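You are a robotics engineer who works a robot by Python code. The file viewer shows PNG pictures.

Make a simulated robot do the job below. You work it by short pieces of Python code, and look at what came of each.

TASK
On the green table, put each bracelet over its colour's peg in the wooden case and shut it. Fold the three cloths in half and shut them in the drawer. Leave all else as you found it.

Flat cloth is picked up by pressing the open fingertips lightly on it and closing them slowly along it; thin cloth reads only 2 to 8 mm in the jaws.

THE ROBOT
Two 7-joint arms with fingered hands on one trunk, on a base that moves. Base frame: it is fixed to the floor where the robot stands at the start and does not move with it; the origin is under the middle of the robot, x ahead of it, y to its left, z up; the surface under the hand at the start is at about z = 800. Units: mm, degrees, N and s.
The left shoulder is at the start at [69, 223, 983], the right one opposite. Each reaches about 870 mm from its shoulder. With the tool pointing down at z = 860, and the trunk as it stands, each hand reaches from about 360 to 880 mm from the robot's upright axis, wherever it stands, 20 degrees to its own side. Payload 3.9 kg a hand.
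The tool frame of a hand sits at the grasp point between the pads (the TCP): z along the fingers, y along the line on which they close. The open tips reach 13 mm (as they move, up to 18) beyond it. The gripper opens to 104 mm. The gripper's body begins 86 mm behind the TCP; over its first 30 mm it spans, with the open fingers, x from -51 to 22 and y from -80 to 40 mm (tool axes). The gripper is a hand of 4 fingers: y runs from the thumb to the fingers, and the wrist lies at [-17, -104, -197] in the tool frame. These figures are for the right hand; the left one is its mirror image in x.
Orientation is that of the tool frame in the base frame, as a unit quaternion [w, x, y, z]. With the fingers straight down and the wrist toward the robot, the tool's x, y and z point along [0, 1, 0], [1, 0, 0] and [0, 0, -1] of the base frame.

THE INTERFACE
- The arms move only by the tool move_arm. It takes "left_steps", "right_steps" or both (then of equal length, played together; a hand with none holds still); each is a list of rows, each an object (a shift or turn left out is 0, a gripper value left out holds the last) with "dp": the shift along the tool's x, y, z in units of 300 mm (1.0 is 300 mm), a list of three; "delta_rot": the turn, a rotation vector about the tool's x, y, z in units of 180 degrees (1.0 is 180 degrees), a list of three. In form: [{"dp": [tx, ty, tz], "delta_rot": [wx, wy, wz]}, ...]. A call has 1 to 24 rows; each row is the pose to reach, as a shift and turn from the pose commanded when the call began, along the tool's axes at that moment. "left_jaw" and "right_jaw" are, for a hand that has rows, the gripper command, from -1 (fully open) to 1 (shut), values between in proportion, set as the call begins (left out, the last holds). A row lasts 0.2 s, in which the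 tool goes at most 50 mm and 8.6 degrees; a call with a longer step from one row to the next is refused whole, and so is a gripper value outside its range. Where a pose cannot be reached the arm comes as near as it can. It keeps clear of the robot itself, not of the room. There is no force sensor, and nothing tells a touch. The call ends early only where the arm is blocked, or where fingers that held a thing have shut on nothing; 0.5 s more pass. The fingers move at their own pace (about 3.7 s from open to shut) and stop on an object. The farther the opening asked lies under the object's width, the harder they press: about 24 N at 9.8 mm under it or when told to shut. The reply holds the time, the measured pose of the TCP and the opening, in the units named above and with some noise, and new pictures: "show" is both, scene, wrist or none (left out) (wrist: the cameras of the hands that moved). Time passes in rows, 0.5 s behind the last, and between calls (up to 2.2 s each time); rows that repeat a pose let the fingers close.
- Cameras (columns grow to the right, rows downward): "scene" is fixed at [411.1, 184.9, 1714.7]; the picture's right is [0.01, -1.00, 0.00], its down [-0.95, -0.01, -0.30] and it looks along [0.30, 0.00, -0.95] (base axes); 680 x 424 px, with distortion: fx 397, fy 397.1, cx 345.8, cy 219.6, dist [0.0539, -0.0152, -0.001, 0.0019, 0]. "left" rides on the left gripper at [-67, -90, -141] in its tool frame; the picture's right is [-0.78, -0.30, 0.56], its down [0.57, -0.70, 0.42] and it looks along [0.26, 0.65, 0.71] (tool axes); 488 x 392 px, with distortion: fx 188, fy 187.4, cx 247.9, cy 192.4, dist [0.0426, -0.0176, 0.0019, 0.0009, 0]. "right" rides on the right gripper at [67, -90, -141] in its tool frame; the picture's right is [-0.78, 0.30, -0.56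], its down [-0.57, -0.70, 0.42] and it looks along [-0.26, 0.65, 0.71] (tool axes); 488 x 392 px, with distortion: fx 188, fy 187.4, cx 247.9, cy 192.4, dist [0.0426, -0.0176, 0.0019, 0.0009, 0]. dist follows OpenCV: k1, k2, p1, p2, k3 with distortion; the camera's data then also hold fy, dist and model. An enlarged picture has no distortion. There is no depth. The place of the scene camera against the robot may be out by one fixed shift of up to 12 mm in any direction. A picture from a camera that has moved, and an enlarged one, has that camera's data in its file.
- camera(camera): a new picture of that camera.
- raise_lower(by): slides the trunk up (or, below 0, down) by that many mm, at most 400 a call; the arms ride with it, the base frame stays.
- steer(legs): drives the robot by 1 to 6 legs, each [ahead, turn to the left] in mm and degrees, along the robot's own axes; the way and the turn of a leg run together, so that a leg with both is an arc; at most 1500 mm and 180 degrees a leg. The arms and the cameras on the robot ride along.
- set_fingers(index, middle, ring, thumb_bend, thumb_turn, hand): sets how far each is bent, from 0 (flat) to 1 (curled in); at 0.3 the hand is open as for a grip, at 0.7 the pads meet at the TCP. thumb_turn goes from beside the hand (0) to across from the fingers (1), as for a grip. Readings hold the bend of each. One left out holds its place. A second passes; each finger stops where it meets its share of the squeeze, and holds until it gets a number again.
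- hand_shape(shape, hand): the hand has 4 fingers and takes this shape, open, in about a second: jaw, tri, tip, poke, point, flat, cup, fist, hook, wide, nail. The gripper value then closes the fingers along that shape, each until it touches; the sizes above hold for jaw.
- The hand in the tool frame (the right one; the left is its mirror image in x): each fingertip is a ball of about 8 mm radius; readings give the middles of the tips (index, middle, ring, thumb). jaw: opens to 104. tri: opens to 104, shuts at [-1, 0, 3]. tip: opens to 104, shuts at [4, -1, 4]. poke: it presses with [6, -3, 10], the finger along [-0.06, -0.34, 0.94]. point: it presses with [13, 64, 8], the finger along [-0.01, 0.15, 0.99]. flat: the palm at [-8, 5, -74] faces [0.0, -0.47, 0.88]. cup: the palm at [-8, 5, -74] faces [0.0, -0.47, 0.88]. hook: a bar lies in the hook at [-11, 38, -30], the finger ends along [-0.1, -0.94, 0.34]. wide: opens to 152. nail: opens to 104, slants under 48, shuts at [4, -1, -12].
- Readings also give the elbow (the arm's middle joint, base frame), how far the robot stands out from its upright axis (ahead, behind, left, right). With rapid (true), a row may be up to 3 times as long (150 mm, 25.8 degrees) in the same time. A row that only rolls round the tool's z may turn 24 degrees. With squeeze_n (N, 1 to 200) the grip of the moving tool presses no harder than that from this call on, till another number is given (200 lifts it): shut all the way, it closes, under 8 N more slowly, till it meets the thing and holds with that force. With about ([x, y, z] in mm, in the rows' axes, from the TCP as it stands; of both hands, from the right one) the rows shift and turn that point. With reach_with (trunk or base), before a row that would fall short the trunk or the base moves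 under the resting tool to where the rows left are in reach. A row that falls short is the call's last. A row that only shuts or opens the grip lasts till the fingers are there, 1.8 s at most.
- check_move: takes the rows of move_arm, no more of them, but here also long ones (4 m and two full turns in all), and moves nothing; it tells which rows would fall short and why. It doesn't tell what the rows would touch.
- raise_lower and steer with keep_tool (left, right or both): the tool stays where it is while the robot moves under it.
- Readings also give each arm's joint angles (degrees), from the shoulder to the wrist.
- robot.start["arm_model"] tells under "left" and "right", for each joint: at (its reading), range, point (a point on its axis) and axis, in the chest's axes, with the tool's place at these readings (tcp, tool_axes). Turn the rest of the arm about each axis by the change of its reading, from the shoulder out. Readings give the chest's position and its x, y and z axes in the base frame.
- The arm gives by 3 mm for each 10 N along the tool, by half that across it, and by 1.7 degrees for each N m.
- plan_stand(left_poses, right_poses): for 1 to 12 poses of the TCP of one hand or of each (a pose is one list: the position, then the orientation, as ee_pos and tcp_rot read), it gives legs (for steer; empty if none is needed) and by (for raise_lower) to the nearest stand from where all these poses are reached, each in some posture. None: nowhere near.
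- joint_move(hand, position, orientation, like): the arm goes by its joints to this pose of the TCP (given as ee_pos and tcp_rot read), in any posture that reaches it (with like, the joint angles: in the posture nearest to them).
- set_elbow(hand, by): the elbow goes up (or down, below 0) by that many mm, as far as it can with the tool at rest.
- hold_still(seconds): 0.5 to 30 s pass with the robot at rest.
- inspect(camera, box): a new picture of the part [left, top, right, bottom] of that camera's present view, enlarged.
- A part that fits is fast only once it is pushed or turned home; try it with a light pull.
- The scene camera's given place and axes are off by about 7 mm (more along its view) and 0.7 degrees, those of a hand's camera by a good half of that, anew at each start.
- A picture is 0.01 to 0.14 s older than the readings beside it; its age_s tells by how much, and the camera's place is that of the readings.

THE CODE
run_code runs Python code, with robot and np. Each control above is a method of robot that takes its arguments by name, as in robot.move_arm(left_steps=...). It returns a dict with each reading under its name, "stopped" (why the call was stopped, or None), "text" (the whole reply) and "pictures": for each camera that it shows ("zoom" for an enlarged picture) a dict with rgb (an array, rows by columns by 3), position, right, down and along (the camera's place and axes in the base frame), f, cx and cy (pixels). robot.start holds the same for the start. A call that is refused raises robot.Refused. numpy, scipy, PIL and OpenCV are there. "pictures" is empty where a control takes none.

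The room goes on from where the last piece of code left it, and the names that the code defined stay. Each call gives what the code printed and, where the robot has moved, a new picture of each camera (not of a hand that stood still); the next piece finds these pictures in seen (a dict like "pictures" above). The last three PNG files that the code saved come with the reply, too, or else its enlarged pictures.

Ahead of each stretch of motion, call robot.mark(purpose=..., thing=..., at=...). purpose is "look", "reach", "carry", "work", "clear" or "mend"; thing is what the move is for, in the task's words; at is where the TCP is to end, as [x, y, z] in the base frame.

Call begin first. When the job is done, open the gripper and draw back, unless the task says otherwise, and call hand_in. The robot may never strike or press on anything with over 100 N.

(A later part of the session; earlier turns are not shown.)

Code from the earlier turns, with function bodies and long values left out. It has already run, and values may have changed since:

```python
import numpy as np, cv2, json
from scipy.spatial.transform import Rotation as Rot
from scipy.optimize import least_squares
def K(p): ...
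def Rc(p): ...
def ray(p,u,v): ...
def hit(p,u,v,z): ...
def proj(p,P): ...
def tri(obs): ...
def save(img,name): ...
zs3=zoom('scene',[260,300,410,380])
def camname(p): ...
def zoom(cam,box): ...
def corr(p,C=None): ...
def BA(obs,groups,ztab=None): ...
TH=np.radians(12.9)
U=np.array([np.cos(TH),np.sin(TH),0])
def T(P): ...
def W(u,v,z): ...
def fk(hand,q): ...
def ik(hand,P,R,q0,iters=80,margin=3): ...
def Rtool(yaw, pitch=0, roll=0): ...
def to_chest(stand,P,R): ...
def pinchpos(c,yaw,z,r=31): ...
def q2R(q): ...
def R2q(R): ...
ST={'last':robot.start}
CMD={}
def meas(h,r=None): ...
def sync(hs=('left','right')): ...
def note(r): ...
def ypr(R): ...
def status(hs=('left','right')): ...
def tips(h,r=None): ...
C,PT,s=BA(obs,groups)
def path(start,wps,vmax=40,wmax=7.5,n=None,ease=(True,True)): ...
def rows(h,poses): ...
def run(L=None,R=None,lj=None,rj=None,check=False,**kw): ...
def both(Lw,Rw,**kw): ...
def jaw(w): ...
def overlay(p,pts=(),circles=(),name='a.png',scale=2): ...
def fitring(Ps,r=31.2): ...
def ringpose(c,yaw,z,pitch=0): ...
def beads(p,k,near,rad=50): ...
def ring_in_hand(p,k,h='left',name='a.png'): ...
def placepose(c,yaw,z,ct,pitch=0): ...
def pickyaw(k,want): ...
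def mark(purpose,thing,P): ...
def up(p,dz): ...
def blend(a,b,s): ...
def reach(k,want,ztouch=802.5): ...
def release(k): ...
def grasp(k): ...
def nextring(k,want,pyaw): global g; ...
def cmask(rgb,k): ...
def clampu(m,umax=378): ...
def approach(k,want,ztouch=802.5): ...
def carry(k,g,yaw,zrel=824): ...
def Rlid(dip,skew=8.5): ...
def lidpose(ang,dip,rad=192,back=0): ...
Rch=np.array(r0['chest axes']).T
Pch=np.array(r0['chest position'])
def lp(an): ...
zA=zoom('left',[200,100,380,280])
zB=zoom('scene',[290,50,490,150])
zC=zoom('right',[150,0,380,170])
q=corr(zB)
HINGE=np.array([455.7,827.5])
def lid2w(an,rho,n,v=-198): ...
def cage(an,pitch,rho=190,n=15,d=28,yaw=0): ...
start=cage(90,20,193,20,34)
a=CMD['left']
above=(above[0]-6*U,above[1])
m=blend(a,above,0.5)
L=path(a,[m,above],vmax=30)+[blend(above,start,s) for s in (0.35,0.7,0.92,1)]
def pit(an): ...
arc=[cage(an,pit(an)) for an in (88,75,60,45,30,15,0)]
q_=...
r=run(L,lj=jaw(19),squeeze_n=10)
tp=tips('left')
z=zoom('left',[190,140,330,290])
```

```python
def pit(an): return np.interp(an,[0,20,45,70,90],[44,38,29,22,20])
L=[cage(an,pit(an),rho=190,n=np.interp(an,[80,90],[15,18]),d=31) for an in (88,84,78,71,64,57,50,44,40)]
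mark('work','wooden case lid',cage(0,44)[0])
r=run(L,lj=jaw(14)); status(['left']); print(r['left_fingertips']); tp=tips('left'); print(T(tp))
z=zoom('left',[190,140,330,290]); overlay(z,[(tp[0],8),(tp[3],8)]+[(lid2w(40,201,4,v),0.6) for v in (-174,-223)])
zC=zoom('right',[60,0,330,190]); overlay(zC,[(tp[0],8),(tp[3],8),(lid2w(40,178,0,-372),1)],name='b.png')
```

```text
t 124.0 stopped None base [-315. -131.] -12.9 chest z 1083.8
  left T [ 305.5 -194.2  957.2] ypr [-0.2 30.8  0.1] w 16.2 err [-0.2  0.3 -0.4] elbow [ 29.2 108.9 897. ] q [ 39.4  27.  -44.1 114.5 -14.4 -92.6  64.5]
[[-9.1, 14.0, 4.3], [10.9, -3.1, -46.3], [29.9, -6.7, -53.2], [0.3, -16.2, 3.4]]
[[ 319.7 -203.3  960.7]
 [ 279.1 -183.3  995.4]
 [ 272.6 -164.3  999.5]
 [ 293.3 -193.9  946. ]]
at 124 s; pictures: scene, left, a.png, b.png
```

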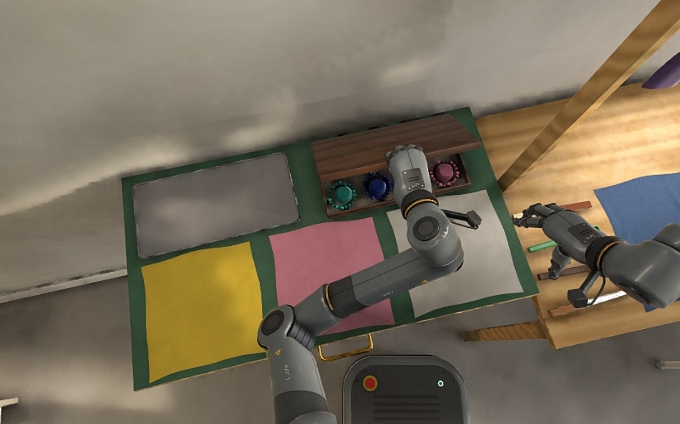

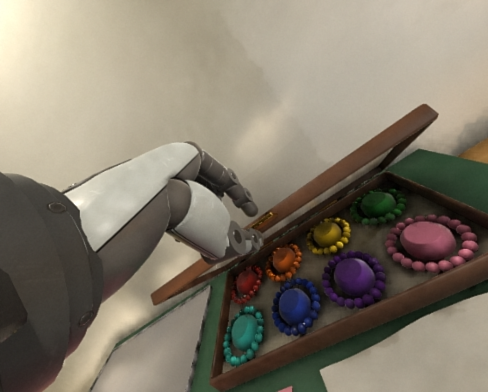

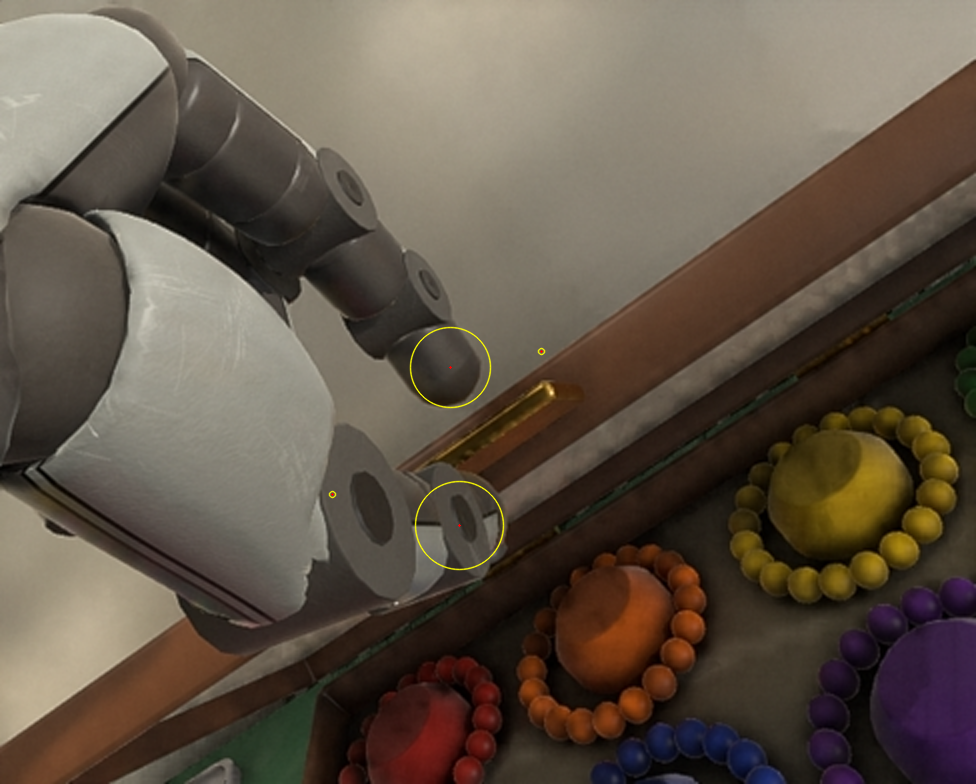

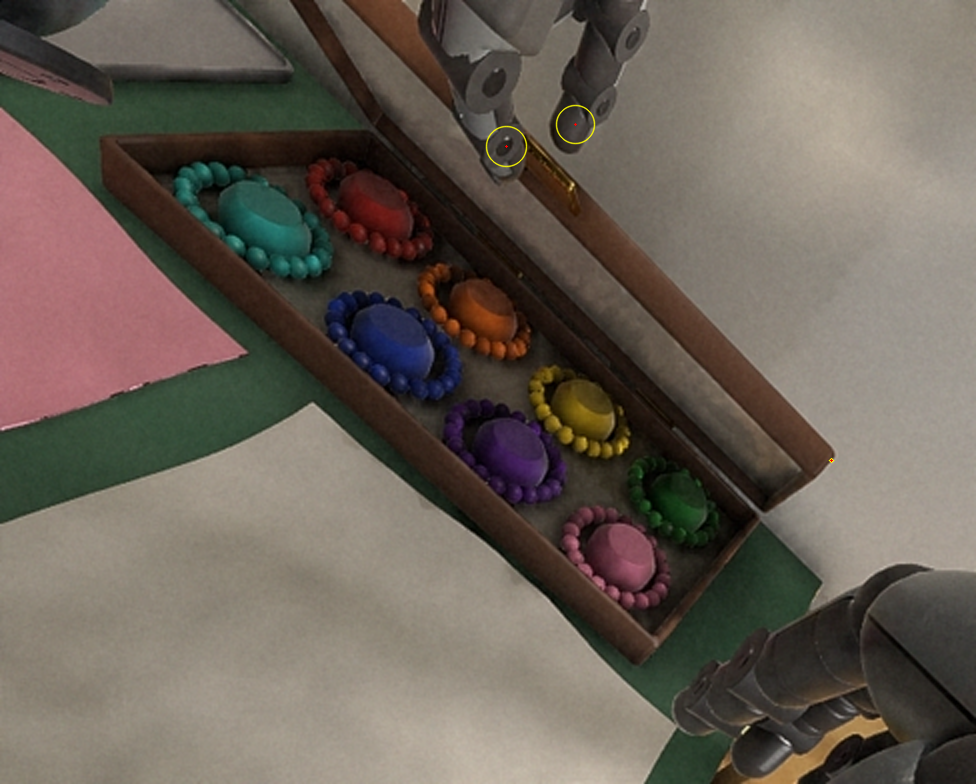

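```python
def thumbpose(an,pitch,rho=200,d=44,n=0):
    R=Rtool(0,pitch); th=np.array([0,-(d/2+1),3.2]); return (lid2w(an,rho,n,-194)-R@th,R)
r=note(robot.set_elbow(hand='left',by=60)); status(['left'])
angs=[33,29,24,18.5,13,8,4,1,-1.5,-3.2]
ds=[33,37,41,44,44,44,44,44,44,44]
L=[thumbpose(an,np.interp(an,[0,18,36],[45,39,31]),rho=199.5,d=d) for an,d in zip(angs,ds)]
q_=ST['last']['left_joint angles']
for P,R in L[::3]:
    q_,e=ik('left',Rch.T@(P-Pch),Rch.T@R,q_); pts=fk('left',q_)[2]; print(T(P),q_,round(e,1),T(Rch@pts[3]+Pch),T(Rch@pts[5]+Pch))
ok=T(Rch@pts[3]+Pch)[2]>880 and 'short' not in robot.check_move(left_steps=rows('left',L))['text']
if ok:
    r=run(L,lj=jaw(28)); status(['left']); tp=tips('left'); print(T(tp))
    z=zoom('left',[190,140,330,290]); overlay(z,[(tp[0],8),(tp[3],8)])
    zC=zoom('right',[60,20,330,190]); overlay(zC,[(tp[0],8),(tp[3],8)],name='b.png')
```

```text
t 125.0 stopped None base [-315. -131.] -12.9 chest z 1083.8
  left T [ 305.  -194.2  957.2] ypr [-0.2 30.6  0.2] w 14.2 err [-0.7  0.2 -0.4] elbow [ 62.5 146.4 958. ] q [ 49.4  39.8 -54.8 117.3  -2.7 -94.2  78.3]
[ 301.5 -194.   948.2] [ 48.2  40.1 -56.5 117.7  -5.9 -93.5  80. ] 0.0 [ 58.4 149.5 952.4] [ 108.1 -177.2 1058.4]
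[ 282.4 -194.   907.7] [ 43.6  40.9 -64.2 117.6 -19.4 -91.4  87.1] 0.1 [ 42.  161.2 933.6] [  77.8 -177.1  995.5]
[ 271.1 -194.   859.6] [ 39.8  40.4 -70.9 113.1 -30.8 -89.2  94.7] 0.1 [ 27.2 166.  916.6] [  59.8 -177.1  929.7]
[ 270.5 -194.   834.9] [ 38.6  39.7 -73.2 109.7 -34.5 -87.9  98.3] 0.0 [ 21.8 165.4 909.9] [  57.6 -177.2  900. ]
t 127.5 stopped None base [-315. -131.] -12.9 chest z 1083.0
  left T [ 269.9 -193.5  835.4] ypr [ 0.2 45.   0.1] w 28.1 err [-0.7  0.4  0.5] elbow [ 22.5 164.8 911. ] q [ 38.9  39.7 -73.5 109.8 -34.3 -88.4  98.2]
[[ 287.4 -202.6  847.7]
 [ 235.  -182.7  866. ]
 [ 227.5 -163.8  868.4]
 [ 257.2 -193.2  818.3]]
at 128 s; pictures: scene, left, a.png, b.png
```

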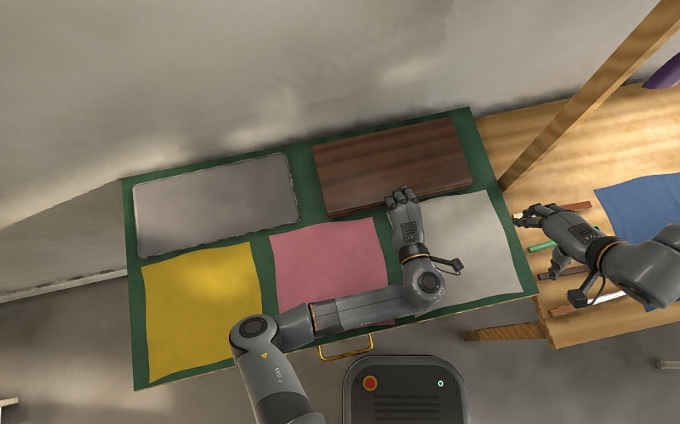

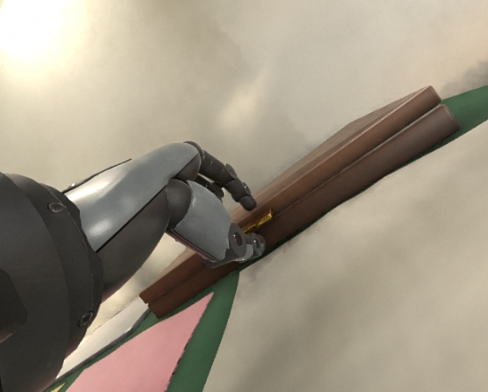

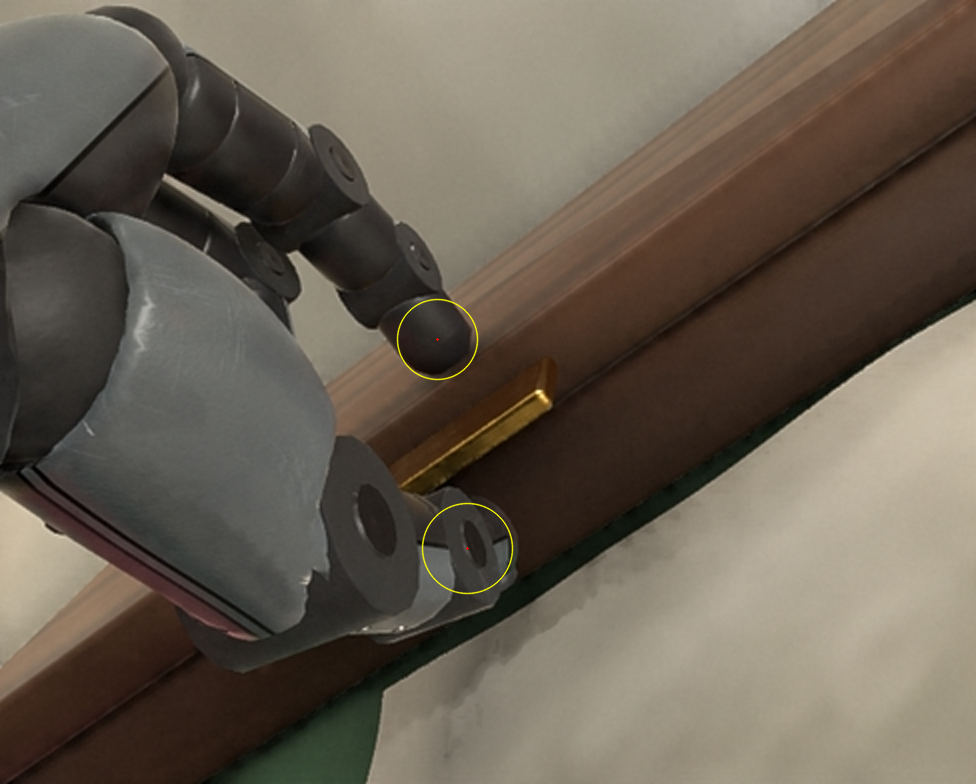

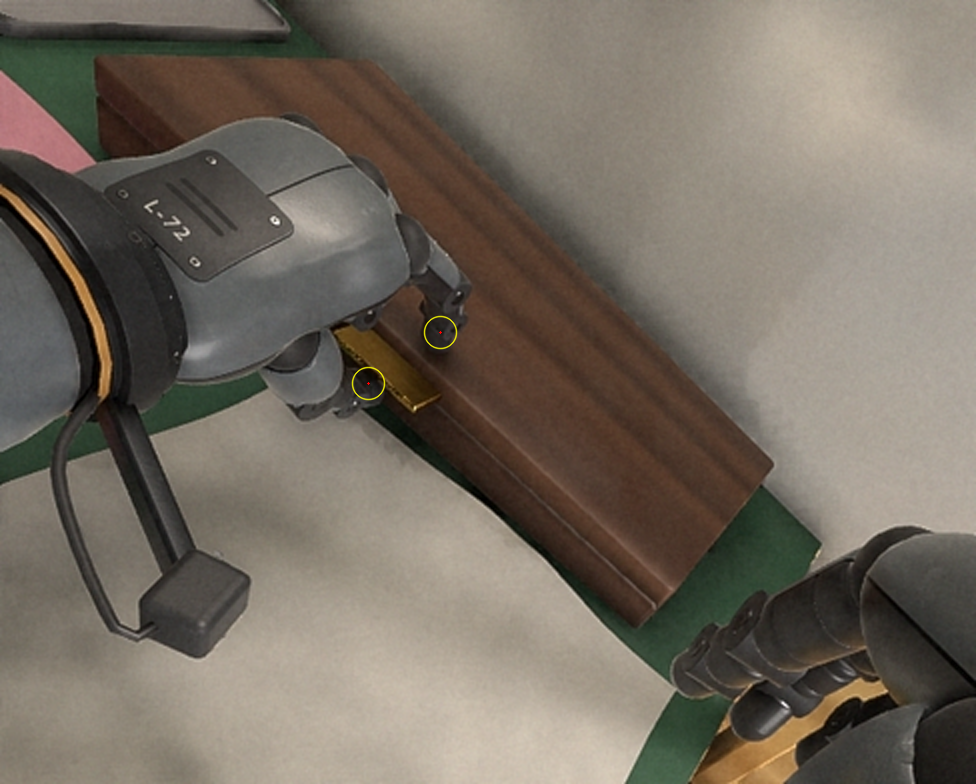

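```python
def basepose(r=None):
    r=r or ST['last']; x,y,h=r['robot x, y, heading']; return np.array([x,y,0.]),Rot.from_euler('z',h,degrees=True).as_matrix()
def emul(stand,pose):
    """the pose that stands to the robot now as 'pose' would from 'stand' (u,v,heading)"""
    Pb,Rb=basepose(); Ps=W(stand[0],stand[1],0); Rs=Rot.from_euler('z',TH+np.radians(stand[2])).as_matrix()
    return (Pb+Rb@Rs.T@(pose[0]-Ps),Rb@Rs.T@pose[1])
SC=(-530,0,0)
readyL=emul(SC,(W(-50,170,900),Rtool(-5,5))); readyR=emul(SC,(W(-60,-120,900),Rtool(5,25)))
a=CMD['left']; w1=(a[0]-a[1][:,2]*35+[0,0,-4],a[1])
L,R=both([w1,readyL],[readyR],vmax=40)
print(len(L),T(readyL[0]),T(readyR[0]))
r=run(L,R,check=True)
print(min(np.linalg.norm(l[0]-r_[0]) for l,r_ in zip(L,R)))
for l,r_ in zip(L,R): print(T(l[0]),T(r_[0]),'cams',T(l[0]+l[1]@[-67,-90,-141]),T(r_[0]+r_[1]@[67,-90,-141]))
```

```text
11 [190.9 -72.4 900. ] [ 116.4 -352.9  900. ]
every row is in reach
left fingertips at the last pose, as now bent (base frame): [[652.0, 161.0, 898.0], [626.0, 183.0, 946.0], [622.0, 203.0, 953.0], [611.0, 174.0, 895.0]]
right fingertips at the last pose, as now bent (base frame): [[676.0, -102.0, 922.0], [680.0, -125.0, 922.0], [680.0, -149.0, 925.0], [569.0, -124.0, 874.0]]
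240.15690715271478
[ 257.8 -194.7  845.9] [  82.1 -402.1  942.5] cams [  94.5 -261.7  881.9] [ -19.  -346.7 1081. ]
[ 240.8 -192.7  859. ] [  85.8 -396.7  937.8] cams [  77.5 -259.6  895.2] [ -19.8 -338.5 1071.7]
[ 227.6 -187.6  867.6] [  89.5 -391.4  933.2] cams [  64.4 -253.3  906.6] [ -20.3 -330.1 1062.3]
[ 215.5 -180.   875.4] [  93.2 -386.   928.6] cams [  52.9 -243.3  920.2] [ -20.5 -321.6 1052.7]
[ 205.  -170.   882.3] [  97.  -380.7  924. ] cams [  43.6 -229.7  935.8] [ -20.4 -313.1 1042.9]
[ 196.4 -157.3  888.2] [ 100.7 -375.3  919.4] cams [  37.6 -212.5  953.2] [ -19.9 -304.4 1032.9]
[ 190.1 -141.8  893. ] [ 104.4 -370.   914.8] cams [  36.  -191.8  971.8] [ -19.1 -295.6 1022.8]
[ 186.6 -123.5  896.6] [ 108.2 -364.7  910.2] cams [  39.8 -167.7  991.3] [ -18.  -286.8 1012.6]
[ 186.4 -102.2  899. ] [ 111.9 -359.3  905.5] cams [  50.4 -140.7 1010.7] [ -16.5 -277.9 1002.3]
[188.7 -82.9 899.9] [ 114.9 -355.   901.8] cams [  64.3 -117.2 1025.6] [ -15.1 -270.7  993.9]
[190.9 -72.4 900. ] [ 116.4 -352.9  900. ] cams [  73.3 -104.9 1032.6] [ -14.2 -267.1  989.8]
at 128 s; pictures: scene
```

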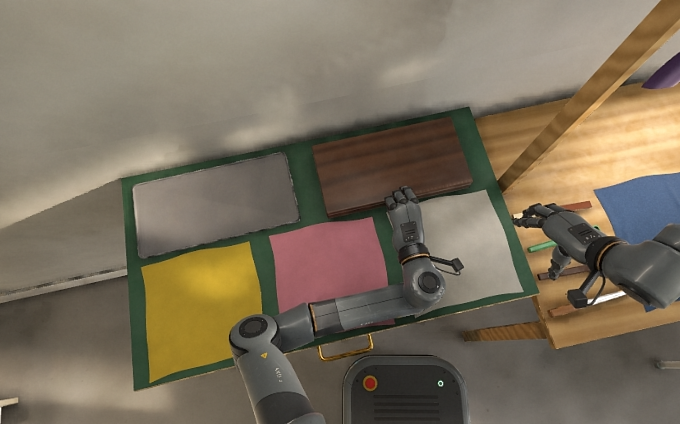

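```python
w1=(a[0]-U*28+[0,0,9],a[1])
L,R=both([w1,readyL],[readyR],vmax=40)
mark('clear','wooden case lid',readyL[0])
r=run(L,R); status(); print(r['stands out'])
z=zoom('right',[0,200,260,392]); save(z['rgb'],'a.png')
```

```text
t 131.8 stopped None base [-315. -131.] -12.9 chest z 1082.8
  left T [190.3 -72.  900.4] ypr [-18.    5.    0.1] w 28.4 err [-0.6  0.3  0.4] elbow [-65.8 200.5 858.1] q [  14.1   35.8  -20.1  142.7   19.7 -100.2   39.8]
  right T [ 116.6 -353.5  900.2] ypr [-8.1 24.9  0.1] w 103.7 err [ 0.4 -0.5  0.2] elbow [-140.4 -471.  1346.3] q [ 145.1   50.6 -139.9  143.8 -150.1   58.3  -38.3]
[540.0, 240.0, 450.0, 360.0]
at 132 s; pictures: scene, right, left, a.png
```

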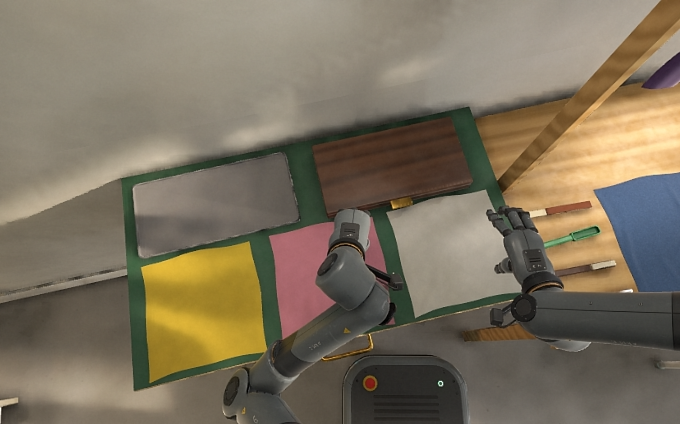

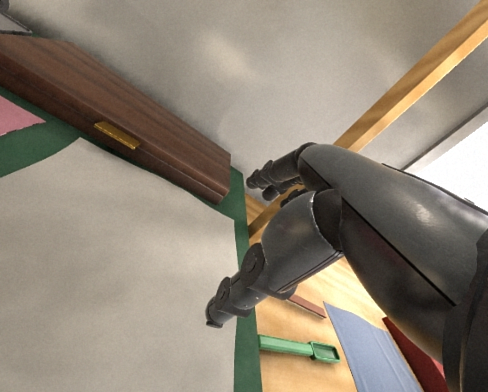

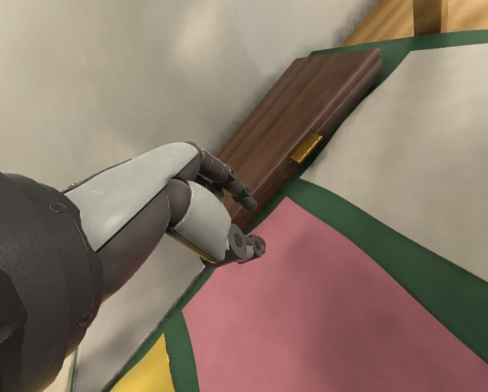

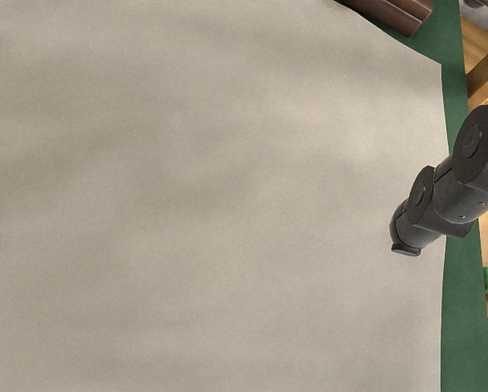

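```python
QN={'left':np.array([15,45,-10,100,45,-70,10.]),'right':np.array([15,45,10,100,-45,70,-10.])}
def mirror(q): return np.array(q)*[1,1,-1,1,-1,-1,-1]
pl,Rl,_,_=fk('left',QN['left']); pr,Rr,_,_=fk('right',mirror(QN['left'])); print(pl,pr,'\n',Rl,'\n',Rr)
def ikn(hand,P,R,q0,qn=None):
    q,e=ik(hand,P,R,q0)
    return q,e
for stand in [(-480,0,0,1120),(-520,0,0,1120),(-480,0,0,1220),(-520,0,0,1220)]:
    print(stand)
    for n,(P,R) in dict(far=(W(135,-187,812),Rtool(0)),far10=(W(135,-187,812),Rtool(-12)),out=(W(135,392,812),Rtool(0)),pink=(W(135,103,812),Rtool(0)),dr100=(W(-100,103,730),Rtool(0)),dr200=(W(-200,103,730),Rtool(0)),dr200b=(W(-200,103,730),Rtool(0,-15)),h0=(W(-31,0,741),Rtool(0,45)),h250=(W(-250,0,741),Rtool(0,30))).items():
        Pc,Rc_=to_chest(stand,P,R); q_,e=ik('left',Pc,Rc_,QN['left'],iters=150); pts=fk('left',q_)[2]
        print('   ',n,round(e),q_,'elbow',pts[3],'wrist',pts[5])
```

```text
[ 602.1  347.2 -327. ] [ 537.9 -221.2   52.4] 
 [[ 0.2  1.  -0.1]
 [ 1.  -0.2 -0. ]
 [-0.  -0.1 -1. ]] 
 [[ 0.6 -0.5  0.6]
 [-0.   0.8  0.6]
 [-0.8 -0.4  0.5]]
(-480, 0, 0, 1120)
    far 0 [ 56.5 -11.2 -51.   57.    5.4 -78.9  66.2] elbow [ 300.4  104.7 -151.2] wrist [ 510.4 -170.1 -111.4]
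    far10 0 [ 55.   -7.1 -51.6  62.4  10.4 -74.1  55.1] elbow [ 305.4  124.8 -157.6] wrist [ 516.3 -148.9 -111.4]
    out 0 [ 14.7  45.9  -7.6  98.8  38.3 -68.9  17.1] elbow [ 168.5  423.1 -188.1] wrist [ 510.6  408.8 -111.4]
    pink 0 [ 29.   24.3 -35.2 102.1  11.5 -82.5  45.7] elbow [ 241.1  311.5 -222.3] wrist [ 510.4  119.8 -111.4]
    dr100 0 [-13.9  27.8 -46.7 131.7 -19.4 -77.4  50.2] elbow [  15.5  337.3 -261.9] wrist [ 275.5  119.8 -193.4]
    dr200 0 [-58.5  -0.9 -47.3 137.6 -41.6 -53.4  18. ] elbow [-165.5  160.7 -173.6] wrist [ 175.6  120.  -193.3]
    dr200b 0 [-47.2 -10.2 -44.4 135.9 -35.3 -78.8   9.5] elbow [-112.   130.4 -213.9] wrist [ 230.   119.8 -173.1]
    h0 0 [ -27.9    1.3  -38.7   99.5 -110.7  -30.9  102.5] elbow [ -47.   204.  -267.2] wrist [ 236.1   16.8 -313.9]
    h250 0 [ -57.8   18.7  -55.3  117.5 -113.8  -41.4  100.3] elbow [-183.7  253.7 -156.9] wrist [  41.1   16.9 -261.1]
(-520, 0, 0, 1120)
    far 0 [ 64.9 -14.  -49.3  41.9  10.3 -70.8  64.4] elbow [ 310.3   82.3 -117.2] wrist [ 550.5 -170.2 -111.4]
    far10 0 [ 62.4  -9.7 -49.8  48.6  14.9 -66.9  52.5] elbow [ 316.4  104.2 -127.5] wrist [ 556.2 -148.8 -111.4]
    out 0 [ 22.9  44.1 -10.9  88.9  38.5 -67.3  15. ] elbow [ 206.3  410.3 -179.3] wrist [ 550.5  408.7 -111.4]
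    pink 0 [ 34.7  22.7 -34.7  92.6  13.9 -78.8  44. ] elbow [ 266.6  298.5 -207.2] wrist [ 550.5  119.8 -111.4]
    dr100 0 [ -7.   26.6 -44.1 127.  -13.8 -78.2  49.5] elbow [  53.6  333.8 -268.1] wrist [ 315.5  119.8 -193.4]
    dr200 0 [-37.9  11.8 -45.3 135.6 -34.4 -67.   32.6] elbow [-102.   246.1 -237.7] wrist [ 215.6  119.8 -193.4]
    dr200b 0 [-14.4  27.2 -47.2 137.2  -8.9 -92.7  47.7] elbow [  12.6  334.4 -262.6] wrist [ 270.   119.8 -173.1]
    h0 0 [ -22.1   -1.9  -35.3   95.1 -107.4  -28.8   99.7] elbow [ -15.8  192.4 -276.9] wrist [ 276.    16.9 -314. ]
    h250 0 [ -53.1   14.6  -54.1  117.  -106.   -39.2   92.5] elbow [-166.2  240.  -181.4] wrist [  81.2   16.9 -261.1]
(-480, 0, 0, 1220)
    far 0 [ 52.6 -17.1 -52.9  39.   -0.6 -63.4  69.8] elbow [ 276.3   82.3 -163.3] wrist [ 510.4 -170.1 -211.4]
    far10 0 [ 50.2 -12.6 -53.5  46.1   3.8 -59.3  57.2] elbow [ 280.5  104.7 -174.8] wrist [ 516.1 -148.7 -211.4]
    out 0 [ 12.3  40.1 -12.3  88.3  33.1 -56.3  14.4] elbow [ 160.2  400.5 -212.8] wrist [ 510.6  408.8 -211.4]
    pink 0 [ 22.5  19.3 -36.8  90.6   3.6 -68.6  45.1] elbow [ 210.4  292.1 -247.6] wrist [ 510.6  119.8 -211.4]
    dr100 0 [-20.6  19.9 -43.  114.3 -26.1 -59.1  49.1] elbow [ -18.7  298.9 -267.1] wrist [ 275.4  119.9 -293.4]
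    dr200 0 [-40.5  20.7 -45.2 121.  -40.7 -50.5  51.2] elbow [-116.   287.1 -219.7] wrist [ 175.5  119.8 -293.4]
    dr200b 0 [-24.9  27.7 -49.3 124.7 -17.5 -73.   50.4] elbow [ -42.8  331.1 -246.8] wrist [ 229.9  119.8 -273. ]
    h0 0 [ -18.1    4.9  -38.9   79.6 -119.4  -39.6  123.7] elbow [  -1.2  226.5 -282.3] wrist [ 236.1   16.8 -413.9]
    h250 0 [ -49.7   14.7  -49.1   99.2 -120.5  -42.   117. ] elbow [-152.7  246.6 -195.6] wrist [  41.    16.9 -361. ]
(-520, 0, 0, 1220)
    far 0 [  80.8  -20.  -122.7   21.3   80.   -44.1   81.1] elbow [300.1  46.7 -89. ] wrist [ 550.2 -169.9 -211.4]
    far10 0 [ 63.4 -19.7 -52.6  21.6  13.2 -47.2  54.6] elbow [ 290.3   59.5 -123.5] wrist [ 556.1 -148.6 -211.4]
    out 0 [ 20.8  38.4 -14.9  78.   34.5 -54.7  12.2] elbow [ 200.7  388.  -203.3] wrist [ 550.6  408.8 -211.4]
    pink 0 [ 29.   17.6 -36.3  80.9   6.6 -65.3  43.8] elbow [ 241.2  278.8 -232.6] wrist [ 550.3  119.8 -211.4]
    dr100 0 [-13.2  19.3 -41.8 110.1 -21.1 -60.7  48.7] elbow [  20.4  299.  -276.3] wrist [ 315.5  119.8 -293.4]
    dr200 0 [-32.1  20.6 -44.7 119.  -34.4 -54.9  50.2] elbow [ -77.2  294.6 -243.3] wrist [ 215.5  119.8 -293.4]
    dr200b 0 [-17.7  26.6 -47.5 121.4 -11.9 -75.2  49.8] elbow [  -5.2  330.  -260.2] wrist [ 270.   119.8 -273.1]
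    h0 0 [ -12.6    2.7  -36.1   75.2 -117.9  -37.4  123.3] elbow [  29.   218.5 -287.8] wrist [ 276.    16.8 -413.9]
    h250 0 [ -46.6   11.1  -46.6   98.8 -117.   -37.9  112.7] elbow [-138.1  233.4 -210.8] wrist [  81.2   16.8 -361. ]
at 132 s; pictures: none, as the robot has not moved
```

```python
def drive(p,legs):
    u,v,h=p
    for d,t in legs:
        a=np.radians(h); tt=np.radians(t)
        ch=d if abs(tt)<1e-6 else d*np.sin(tt/2)/(tt/2)
        u+=ch*np.cos(a+tt/2); v+=ch*np.sin(a+tt/2); h+=t
    return np.array([u,v,h])
def standnow():
    x,y,h=ST['last']['robot x, y, heading']; return np.array([*T([x,y,0])[:2],h-np.degrees(TH)])
s0=standnow(); goal=np.array([-560,0,0])
f=lambda x:drive(s0,[[x[0],x[1]],[x[0],x[2]]])-goal
x=least_squares(f,[-140,-35,48]).x; legs=[[float(x[0]),float(x[1])],[float(x[0]),float(x[2])]]; print(legs)
print(fk('right',QN['left'])[0],fk('left',QN['left'])[0])
mark('reach','drawer',W(-90,-120,900))
r=note(robot.steer(legs=legs)); sync(); status()
```

```text
[[-142.58274890619512, -36.86381448069064], [-142.58274890619512, 49.76381448069064]]
[ 602.1 -347.4 -326.9] [ 602.1  347.2 -327. ]
t 136.4 stopped None base [-561.4   -3.6] 1.0 chest z 1083.1
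  left T [-85.  177.2 899.9] ypr [-4.3  5.   0.2] w 28.4 err [0. 0. 0.] elbow [-398.7  381.3  857.9] q [  14.1   35.8  -20.2  142.7   19.6 -100.1   39.8]
  right T [ -90.1 -113.9  899.4] ypr [ 5.6 24.7  0. ] w 103.7 err [0. 0. 0.] elbow [-313.2 -288.9 1346.1] q [ 145.    50.6 -139.8  143.7 -149.9   58.3  -38.5]
at 136 s; pictures: scene, right, left
```

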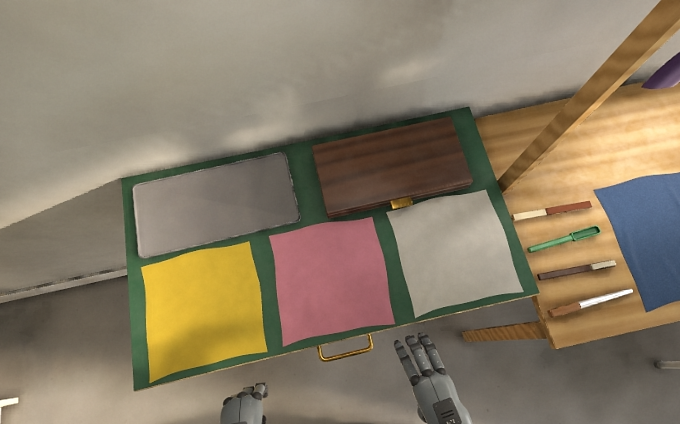

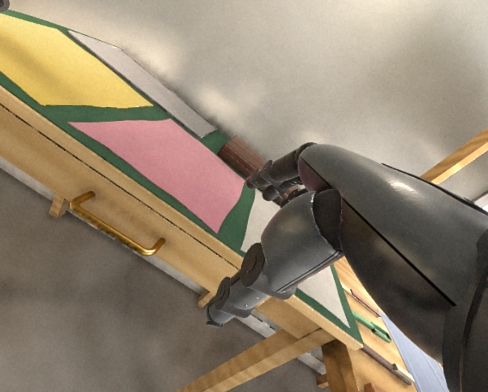

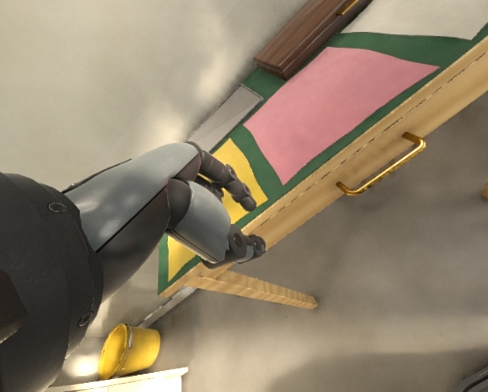

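```python
zd1=zoom('right',[20,140,240,310]); save(zd1['rgb'],'a.png')
zd2=zoom('left',[300,90,460,230]); save(zd2['rgb'],'b.png')
zd3=zoom('right',[200,250,400,392]); save(zd3['rgb'],'c.png')
```

```text
at 136 s; pictures: a.png, b.png, c.png
```

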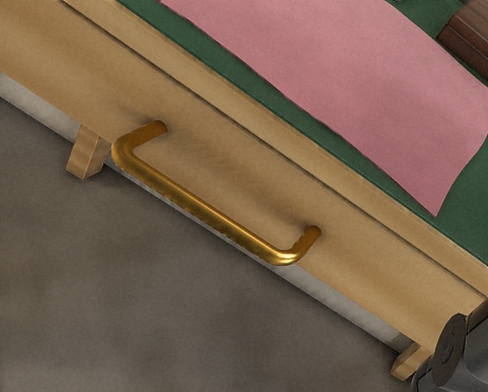

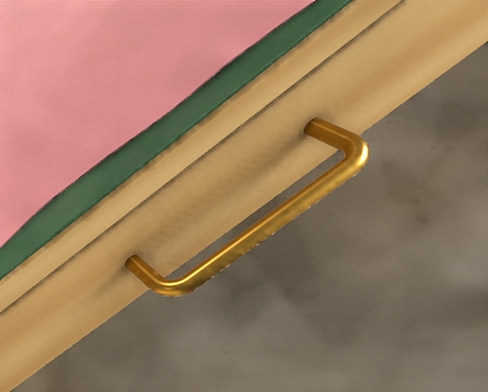

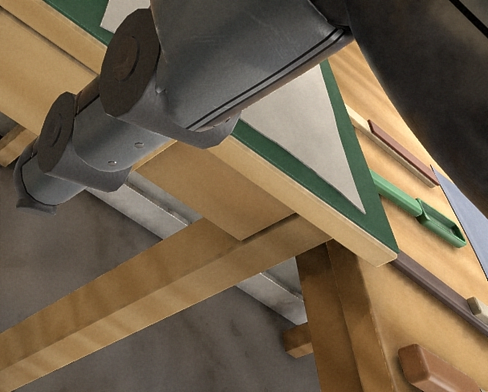

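```python
d1,d2,d3,s3=corr(zd1),corr(zd2),corr(zd3),corr(zs3)
for n,o in dict(rootL=[(d1,159,127),(d2,133,262)],rootR=[(d1,313,232),(d2,312,127)],bendL=[(d1,121,151),(d2,172,288),(s3,283,298)],bendR=[(d1,285,257),(d2,357,149),(s3,501,250)]).items():
    X,e=tri(o); print(n,T(X),e, T(tri(o[:2])[0]))
print('pinkNR',T(hit(d1,436,217,802)),T(PT['pinkNR']),'whiteNR',T(hit(d3,365,213,802)))
def hitu(p,u,v,uu):
    o,r_=ray(p,u,v); return T(o+r_*(uu-T(o)[0])/(r_@U))
for uu in (0,3,6): print(uu,'front bottom',hitu(d1,0,72,uu),hitu(d1,420,345,uu),hitu(d2,0,392,uu),'gap',hitu(d1,300,168,uu),'top',hitu(d1,300,141,uu),'right end',hitu(d3,241,240,uu),hitu(d3,297,212,uu))
sc=corr(seen['scene']|{'cam':'scene'}); lc=corr(seen['left']|{'cam':'left'})
print(T(hit(lc,283,185,802)),T(PT['pinkNL']),T(hit(lc,440,67,802)))
```

```text
rootL [ -2.2  61.9 739.3] [0.8, 0.8] [ -2.2  61.9 739.3]
rootR [ -1.9 -56.6 739. ] [0.9, 0.9] [ -1.9 -56.6 739. ]
bendL [-32.   57.8 740.1] [0.6, 0.9, 1.0] [-32.1  58.3 740.1]
bendR [-33.1 -54.1 743.7] [1.6, 2.1, 1.9] [-32.  -53.4 742.7]
pinkNR [   7.4 -115.2  802. ] [   3.7 -117.5  801.8] whiteNR [   9.9 -407.9  802. ]
0 front bottom [  0.  162.4 701. ] [   0.  -174.1  698.1] [  0.  181.6 701.6] gap [  0.  -24.9 776.7] top [ -0.  -15.7 794.8] right end [   0.  -361.4  722. ] [  -0.  -363.3  775.8]
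3 front bottom [  3.  165.5 697.2] [   3.  -175.6  694.2] [  3.  182.5 696.5] gap [  3.  -24.4 773.9] top [  3.  -15.1 792.2] right end [   3.  -365.4  718.5] [   3.  -367.3  772.9]
6 front bottom [  6.  168.5 693.4] [   6.  -177.1  690.4] [  6.  183.5 691.5] gap [  6.  -23.8 771.1] top [  6.  -14.4 789.7] right end [   6.  -369.4  715. ] [   6.  -371.3  770.1]
[ 16.1 133.8 802. ] [ 12.2 131.1 802. ] [  10.  -119.3  802. ]
at 136 s; pictures: none, as the robot has not moved
```

```python
def chest():
    r0=ST['last']; return np.array(r0['chest position']),np.array(r0['chest axes']).T
def ikw(h,pose,q0):
    Pc,Rc_=chest(); return ik(h,Rc_.T@(pose[0]-Pc),Rc_.T@pose[1],q0,iters=150)
def fkw(h,q):
    Pc,Rc_=chest(); p,R,pts,_=fk(h,q); return Rc_@p+Pc,Rc_@R,pts@Rc_.T+Pc
q0=np.array(ST['last']['right_joint angles'])
tgt=(W(-85,-25,880),Rtool(0,30))
q1,e=ikw('right',tgt,[10,35,-25,125,5,-85,45]); print(q1,e)
for s_ in np.linspace(0,1,11):
    p,R,pts=fkw('right',q0+(q1-q0)*s_); print(round(s_,1),T(p),'elbow',T(pts[3]),'wrist',T(pts[5]),'cam',T(p+R@[67,-90,-141]))
```

```text
[ 14.3  24.  -55.9 132.  -34.5 -87.   59.8] 0.05742498767937885
0.0 [ -89.6 -113.6  900. ] elbow [-312.3 -288.7 1345.7] wrist [-264.4 -147.7 1034.5] cam [-236.4  -60.7  990.2]
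0.1 [-193.4  -57.3  812.4] elbow [-265.5 -285.2 1305.6] wrist [-289.5 -124.3 1002.3] cam [-273.   -29.   971.6]
0.2 [-311.7    9.2  786.2] elbow [-227.8 -285.  1255.2] wrist [-319.   -99.5  980.9] cam [-299.8   -1.   965.7]
0.3 [-411.    79.2  822.5] elbow [-201.7 -287.5 1196.8] wrist [-348.1  -74.1  972. ] cam [-316.    21.9  964.5]
0.4 [-462.1  141.8  904.4] elbow [-189.  -292.1 1133.3] wrist [-371.7  -49.5  975.1] cam [-325.5   40.   962.9]
0.5 [-450.1  185.3 1001.3] elbow [-190.7 -297.9 1068. ] wrist [-384.9  -27.7  987.6] cam [-332.2   55.   961.3]
0.6 [-379.8  199.5 1078.6] elbow [-207.  -303.9 1004. ] wrist [-384.3  -11.  1004.8] cam [-336.1   68.1  963.3]
0.7 [-274.6  179.9 1108.1] elbow [-237.2 -309.2  944.7] wrist [-369.2   -2.2 1020.3] cam [-331.9   78.2  970.8]
0.8 [-169.2  129.  1077.5] elbow [-279.9 -312.9  893. ] wrist [-341.7   -3.4 1027.6] cam [-312.7   81.2  979.6]
0.9 [-98.1  56.1 993.7] elbow [-333.2 -314.2  851.4] wrist [-307.3  -16.4 1021.2] cam [-277.1   70.9  979.1]
1.0 [-85. -25. 880.] elbow [-394.4 -312.5  822. ] wrist [-273.7  -41.8  997.9] cam [-233.5   42.   957.1]
at 136 s; pictures: none, as the robot has not moved
```

```python
rng=np.random.default_rng(0)
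def dev(qa,qb,h='right'):
    pa=fkw(h,qa)[0];pb=fkw(h,qb)[0]; out=[]
    for s_ in np.linspace(0,1,11):
        p,R,pts=fkw(h,qa+(qb-qa)*s_); d=pb-pa; t=np.clip((p-pa)@d/max(d@d,1e-6),0,1); out.append((np.linalg.norm(p-pa-t*d),p[2],T(p)[0],T(pts[5])[0]))
    out=np.array(out); return out[:,0].max(),out[:,1].min(),out[:,2].max(),out[:,3].min()
res_=[]
for it in range(260):
    pose=(W(rng.uniform(-130,-70),rng.uniform(-160,0),rng.uniform(770,900)),Rtool(rng.uniform(0,25),rng.uniform(0,55),0))
    qs=np.array([rng.uniform(-30,140),rng.uniform(0,110),rng.uniform(-140,0),110,rng.uniform(-130,90),-rng.uniform(10,80),rng.uniform(-30,160)])
    q1,e=ikw('right',pose,qs)
    if e<1 and q1[5]<-5: res_.append((dev(q0,q1),q1,T(pose[0]),ypr(pose[1])))
res_.sort(key=lambda x:x[0][0])
for x in res_[:10]: print(np.array(x[0]),x[1],x[2],x[3])
```

```text
[ 151.8  807.1  -89.6 -310.3] [ 125.9   41.1 -142.6  140.    19.8  -51.2  145.6] [-128.3  -18.3  807.1] [12.5  5.3  0. ]
[ 160.2  835.7  -88.7 -300. ] [ 141.1   41.3 -143.6  136.9   38.5  -36.4  137.8] [-88.7 -12.3 869.5] [9.7 2.6 0. ]
[ 162.   839.3  -87.  -299.1] [ 138.    52.3 -143.3  139.    27.3  -35.9  128.5] [-87.  -14.1 892.5] [20.1  6.7  0. ]
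[ 174.   786.3  -89.6 -291.6] [  86.    86.  -136.3  136.8  -38.1  -45.5  127.8] [-117.3 -139.2  786.3] [22.7 22.2  0. ]
[ 177.6  804.8  -89.6 -281. ] [  72.4   86.5 -125.9  130.6  -61.5  -53.   141.1] [-101.8 -138.2  804.7] [24.5 38.9  0. ]
[ 182.7  828.9  -89.6 -295.5] [ 116.3   77.4 -144.   141.    12.3  -37.4  108.2] [ -93.  -115.   833.5] [21.  5.  0.]
[ 184.9  797.1  -89.6 -303.4] [  79.5   85.9 -131.1  139.9  -39.7  -50.8  125.3] [-128.7 -124.4  797. ] [22.3 25.2  0. ]
[ 185.8  785.7  -79.6 -286.8] [  97.4   76.1 -137.   134.2  -10.9  -43.   120.8] [ -79.5 -121.9  785.7] [19.5 12.5  0. ]
[ 187.1  795.7  -89.6 -305.9] [  89.3   48.1 -139.3  131.   -33.1  -87.   140.7] [-114.7  -25.7  798.8] [20.7 40.9  0. ]
[ 187.8  772.4  -89.6 -296.3] [  97.7   79.4 -143.3  139.   -13.5  -48.2  123. ] [-114.6 -148.4  772.3] [14.5 10.5  0. ]
at 136 s; pictures: none, as the robot has not moved
```

```python
def track(h,q,poses):
    for p in poses:
        q,e=ikw(h,p,q)
        if e>1: return q,e
    return q,0
out=[]
for it in range(160):
    via=(W(rng.uniform(-170,-80),rng.uniform(-200,-20),rng.uniform(760,900)),Rtool(rng.uniform(0,60),rng.uniform(-25,20),rng.uniform(-20,20)))
    qv,e=track('right',q0,[blend(CMD['right'],via,s_) for s_ in (.25,.5,.75,1)])
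    if e>1: continue
    out.append((abs(qv[5]),qv,via))
out.sort(key=lambda x:x[0])
for o in out[:6]: print(o[1],T(o[2][0]),ypr(o[2][1]))
best=[]
for o in out[:8]:
    qf=o[1].copy(); qf[4]+=180; qf[5]*=-1; qf[6]+=180
    for pit_ in (15,30):
        end=(W(-90,-15,800),Rtool(8,pit_))
        for qs in (qf,[60,60,-90,130,10,-55,110],[30,45,-70,125,-20,-60,85]):
            q1,e=ikw('right',end,qs)
            if e<1 and q1[5]<0: best.append((dev(o[1],q1),q1,o,pit_))
best.sort(key=lambda x:x[0][0])
for b in best[:10]: print(np.array(b[0]),b[1],b[2][1],T(b[2][2][0]),ypr(b[2][2][1]),b[3])
```

```text
[ 126.8   39.4 -140.6  116.3 -137.2    0.1  -59.5] [-138.1  -27.   774. ] [ 27.  -11.1  19.7]
[ 152.4   -0.3 -144.   115.7 -123.9   -4.9  -59.9] [-165.8  -26.4  773.1] [ 45.9 -19.2  -7.3]
[ 130.6   40.3 -139.4  117.6 -149.1    5.3  -64.4] [-99.5 -34.7 796. ] [42.1 -1.9  6.7]
[ 140.6   30.9 -144.   116.1  -92.4   12.3  -97.1] [-118.   -27.8  815.3] [23.5 -8.6  0.1]
[ 132.4   59.1 -144.   121.6 -113.5   13.4  -79.3] [-94.3 -82.6 834.7] [ 6.5 -5.5 18.5]
[ 120.8   61.9 -143.2  121.6 -156.9   13.8  -67.7] [ -82.7 -145.2  766.1] [26.5  1.2  7.6]
[ 125.4  790.   -82.  -274.5] [  82.9   48.6 -121.6  132.3   -9.7  -87.1  129.2] [ 126.1   60.8 -144.   119.9 -110.3   17.6 -115.3] [-104.2 -134.9  790. ] [28.1 -6.6 -0.2] 30
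[ 126.8  766.1  -82.7 -245.9] [ 104.5   47.2 -129.8  135.2   13.3  -69.7  135.7] [ 120.8   61.9 -143.2  121.6 -156.9   13.8  -67.7] [ -82.7 -145.2  766.1] [26.5  1.2  7.6] 15
[ 128.4  790.   -71.5 -237.9] [  94.9   51.2 -121.9  135.1   11.6  -73.   127.5] [ 126.1   60.8 -144.   119.9 -110.3   17.6 -115.3] [-104.2 -134.9  790. ] [28.1 -6.6 -0.2] 15
[ 132.6  800.   -42.  -274.5] [  80.8   49.2 -119.9  132.2  -10.5  -87.   127.4] [ 129.    69.1 -141.4  119.3  -76.1   14.5 -134.8] [-92.3 -72.5 868. ] [17.6 -4.9 16.9] 30
[ 134.8  800.   -86.6 -274.5] [  93.9   44.  -130.3  132.9   -4.8  -86.9  138.8] [ 132.4   59.1 -144.   121.6 -113.5   13.4  -79.3] [-94.3 -82.6 834.7] [ 6.5 -5.5 18.5] 30
[ 135.   800.   -81.2 -238. ] [ 104.6   47.2 -129.9  135.2   13.3  -69.6  135.8] [ 132.4   59.1 -144.   121.6 -113.5   13.4  -79.3] [-94.3 -82.6 834.7] [ 6.5 -5.5 18.5] 15
[ 141.3  766.1  -82.7 -274.5] [  90.9   45.4 -128.   132.8   -6.2  -87.1  136.1] [ 120.8   61.9 -143.2  121.6 -156.9   13.8  -67.7] [ -82.7 -145.2  766.1] [26.5  1.2  7.6] 30
[ 141.7  800.   -53.1 -274.5] [ 57.2  52.2 -99.7 130.8 -19.3 -84.7 109.3] [ 129.    69.1 -141.4  119.3  -76.1   14.5 -134.8] [-92.3 -72.5 868. ] [17.6 -4.9 16.9] 30
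[ 144.7  800.1  -32.2 -238. ] [  93.9   51.5 -121.2  135.2   11.4  -73.2  126.8] [ 129.    69.1 -141.4  119.3  -76.1   14.5 -134.8] [-92.3 -72.5 868. ] [17.6 -4.9 16.9] 15
[ 146.5  800.   -90.  -237.9] [ 111.4   43.3 -135.3  135.1   14.4  -66.8  142.3] [ 140.6   30.9 -144.   116.1  -92.4   12.3  -97.1] [-118.   -27.8  815.3] [23.5 -8.6  0.1] 15
at 136 s; pictures: none, as the robot has not moved
```

```python
tgt=(W(-100,-25,890),Rtool(3,28))
q1,e=ikw('right',tgt,[25,45,-65,130,-15,-88,75]); print(q1,e,T(fkw('right',q1)[2][3]))
mark('reach','drawer handle',tgt[0])
try:
    r=note(robot.joint_move(hand='right',position=[float(x) for x in tgt[0]],orientation=[float(x) for x in R2q(tgt[1])],like=[float(x) for x in q1])); sync(['right']); print(r['text'][:200]); status()
except robot.Refused as ex: print('refused',ex)
```

```text
[ 17.   27.8 -57.1 136.8 -28.9 -90.2  59.9] 0.030120150991221922 [-380.8 -328.4  833.1]
time: 141.2
left_ee_pos: [307.1, 353.1, 900.1]
left_tcp_rot: [0.027, 0.651, 0.757, 0.034]
left_grip_width: 28.4
left_shape: tip
left_bend: [0.6, 0.93, 0.95, 0.59, 1.0]
left_fingertips: [[-8.8, 20.0, 4
t 141.2 stopped None base [-561.4   -3.6] 1.0 chest z 1083.6
  left T [-85.3 177.3 900.1] ypr [-4.3  5.   0.2] w 28.4 err [-0.3  0.   0.2] elbow [-399.8  381.6  858. ] q [  14.    35.8  -20.2  142.7   19.5 -100.    39.8]
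  right T [-100.   -25.3  890.4] ypr [ 3.1 27.8 -0.1] w 103.9 err [0. 0. 0.] elbow [-267.2 -397.6  986.7] q [ 52.   52.1 -81.  142.2  -7.8 -96.6  95.1]
at 141 s; pictures: scene, right
```

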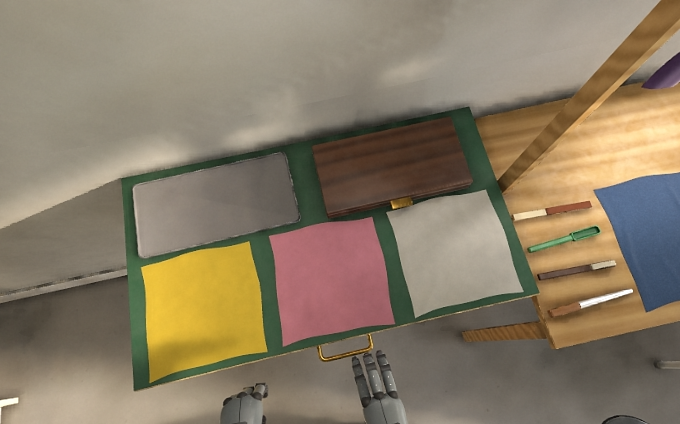

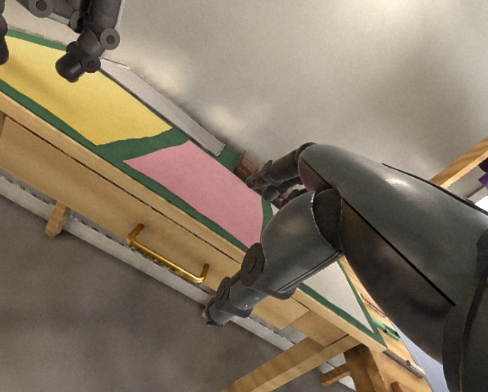

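```python
BAR=np.array([-32.5,1,740.5])
def barpose(pull,pitch,back=0,roll=0):
    R=Rtool(0,pitch,roll); return (W(BAR[0]-pull,BAR[1],BAR[2])-R@np.array([-10,0.5,-3+back]),R)
a=CMD['right']
Rr=path(a,[barpose(0,44,75),barpose(0,45,22)],vmax=35,ease=(True,False))+[barpose(0,45,b) for b in (10,3,0)]
print(len(Rr),[T(p[0]) for p in Rr])
for endp in (45,25,10,-5):
    pull=[barpose(x,np.interp(x,[0,30,280],[45,45,endp])) for x in range(30,301,30)]
    print(endp,robot.check_move(right_steps=rows('right',Rr+pull))['text'][:330])
```

```text
8 [array([-97.6, -16.2, 870.5]), array([-92.4,  -2.4, 836.7]), array([-86.2,   7.6, 805.9]), array([-75. ,  12.8, 778. ]), array([-46.3,  11. , 753.6]), array([-37.8,  11. , 745.1]), array([-32.9,  11. , 740.1]), array([-30.7,  11. , 738. ])]
45 every row is in reach
right fingertips at the last pose, as now bent (base frame): [[145.0, 159.0, 777.0], [152.0, 136.0, 777.0], [154.0, 112.0, 779.0], [65.0, 128.0, 693.0]]
25 right hand would fall short: row 18 (row 18: the arm would meet the robot's body; short by 6.0 mm and 0.0 degrees; the last pose is in reach with the trunk moved by 50.0 mm; with reach_with the robot looks for a place from which the rows are in reach)
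right fingertips at the last pose, as now bent (base frame): [[155.0, 161.0, 7
10 right hand would fall short: row 15, 16, 17, 18 (row 15: the arm would meet the robot's body; short by 4.0 mm and 1.0 degrees; the last pose is in reach with the trunk moved by 50.0 mm; with reach_with the robot looks for a place from which the rows are in reach)
right fingertips at the last pose, as now bent (base frame): [[158
-5 right hand would fall short: row 16, 17, 18 (row 16: the arm would meet the robot's body; short by 28.0 mm and 6.0 degrees; the last pose is in reach with the trunk moved by 100.0 mm; with reach_with the robot looks for a place from which the rows are in reach)
right fingertips at the last pose, as now bent (base frame): [[157.0
at 141 s; pictures: scene
```

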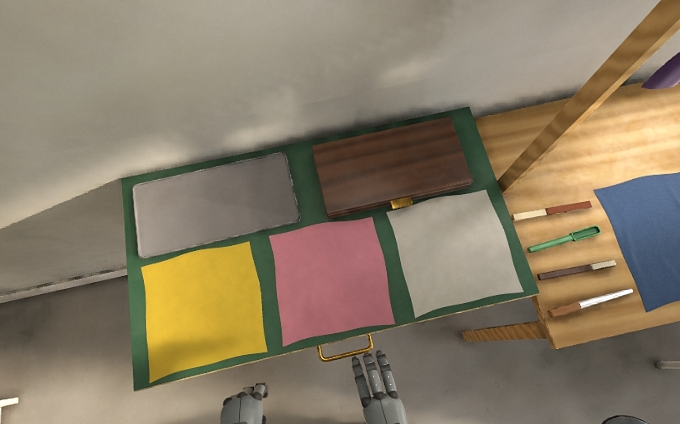

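```python
Rr=path(a,[barpose(0,44,75),barpose(0,45,24)],n=11,ease=(True,False))+[barpose(0,45,b) for b in (14,7,2.5,0)]
mark('reach','drawer handle',Rr[-1][0])
r=run(None,Rr,rj=jaw(30),squeeze_n=20); status(['right']); tp=tips('right'); print(T(tp))
z=zoom('right',[160,140,320,290]); overlay(z,[(t,8) for t in tp]+[(W(BAR[0],v,BAR[2]),5.5) for v in (-40,0,40)])
```

```text
t 144.5 stopped None base [-561.4   -3.6] 1.0 chest z 1082.8
  right T [-30.3  11.7 738.1] ypr [-0.2 45.   0.4] w 28.8 err [0.2 0.7 0.1] elbow [-261.6 -327.1  923. ] q [ 48.6  34.1 -98.4 101.1 -35.7 -88.6 117.5]
[[-11.4  21.4 750.9]
 [-11.2   1.1 751.6]
 [-14.1 -19.  755. ]
 [-44.   11.9 720.1]]
at 145 s; pictures: scene, right, a.png
```

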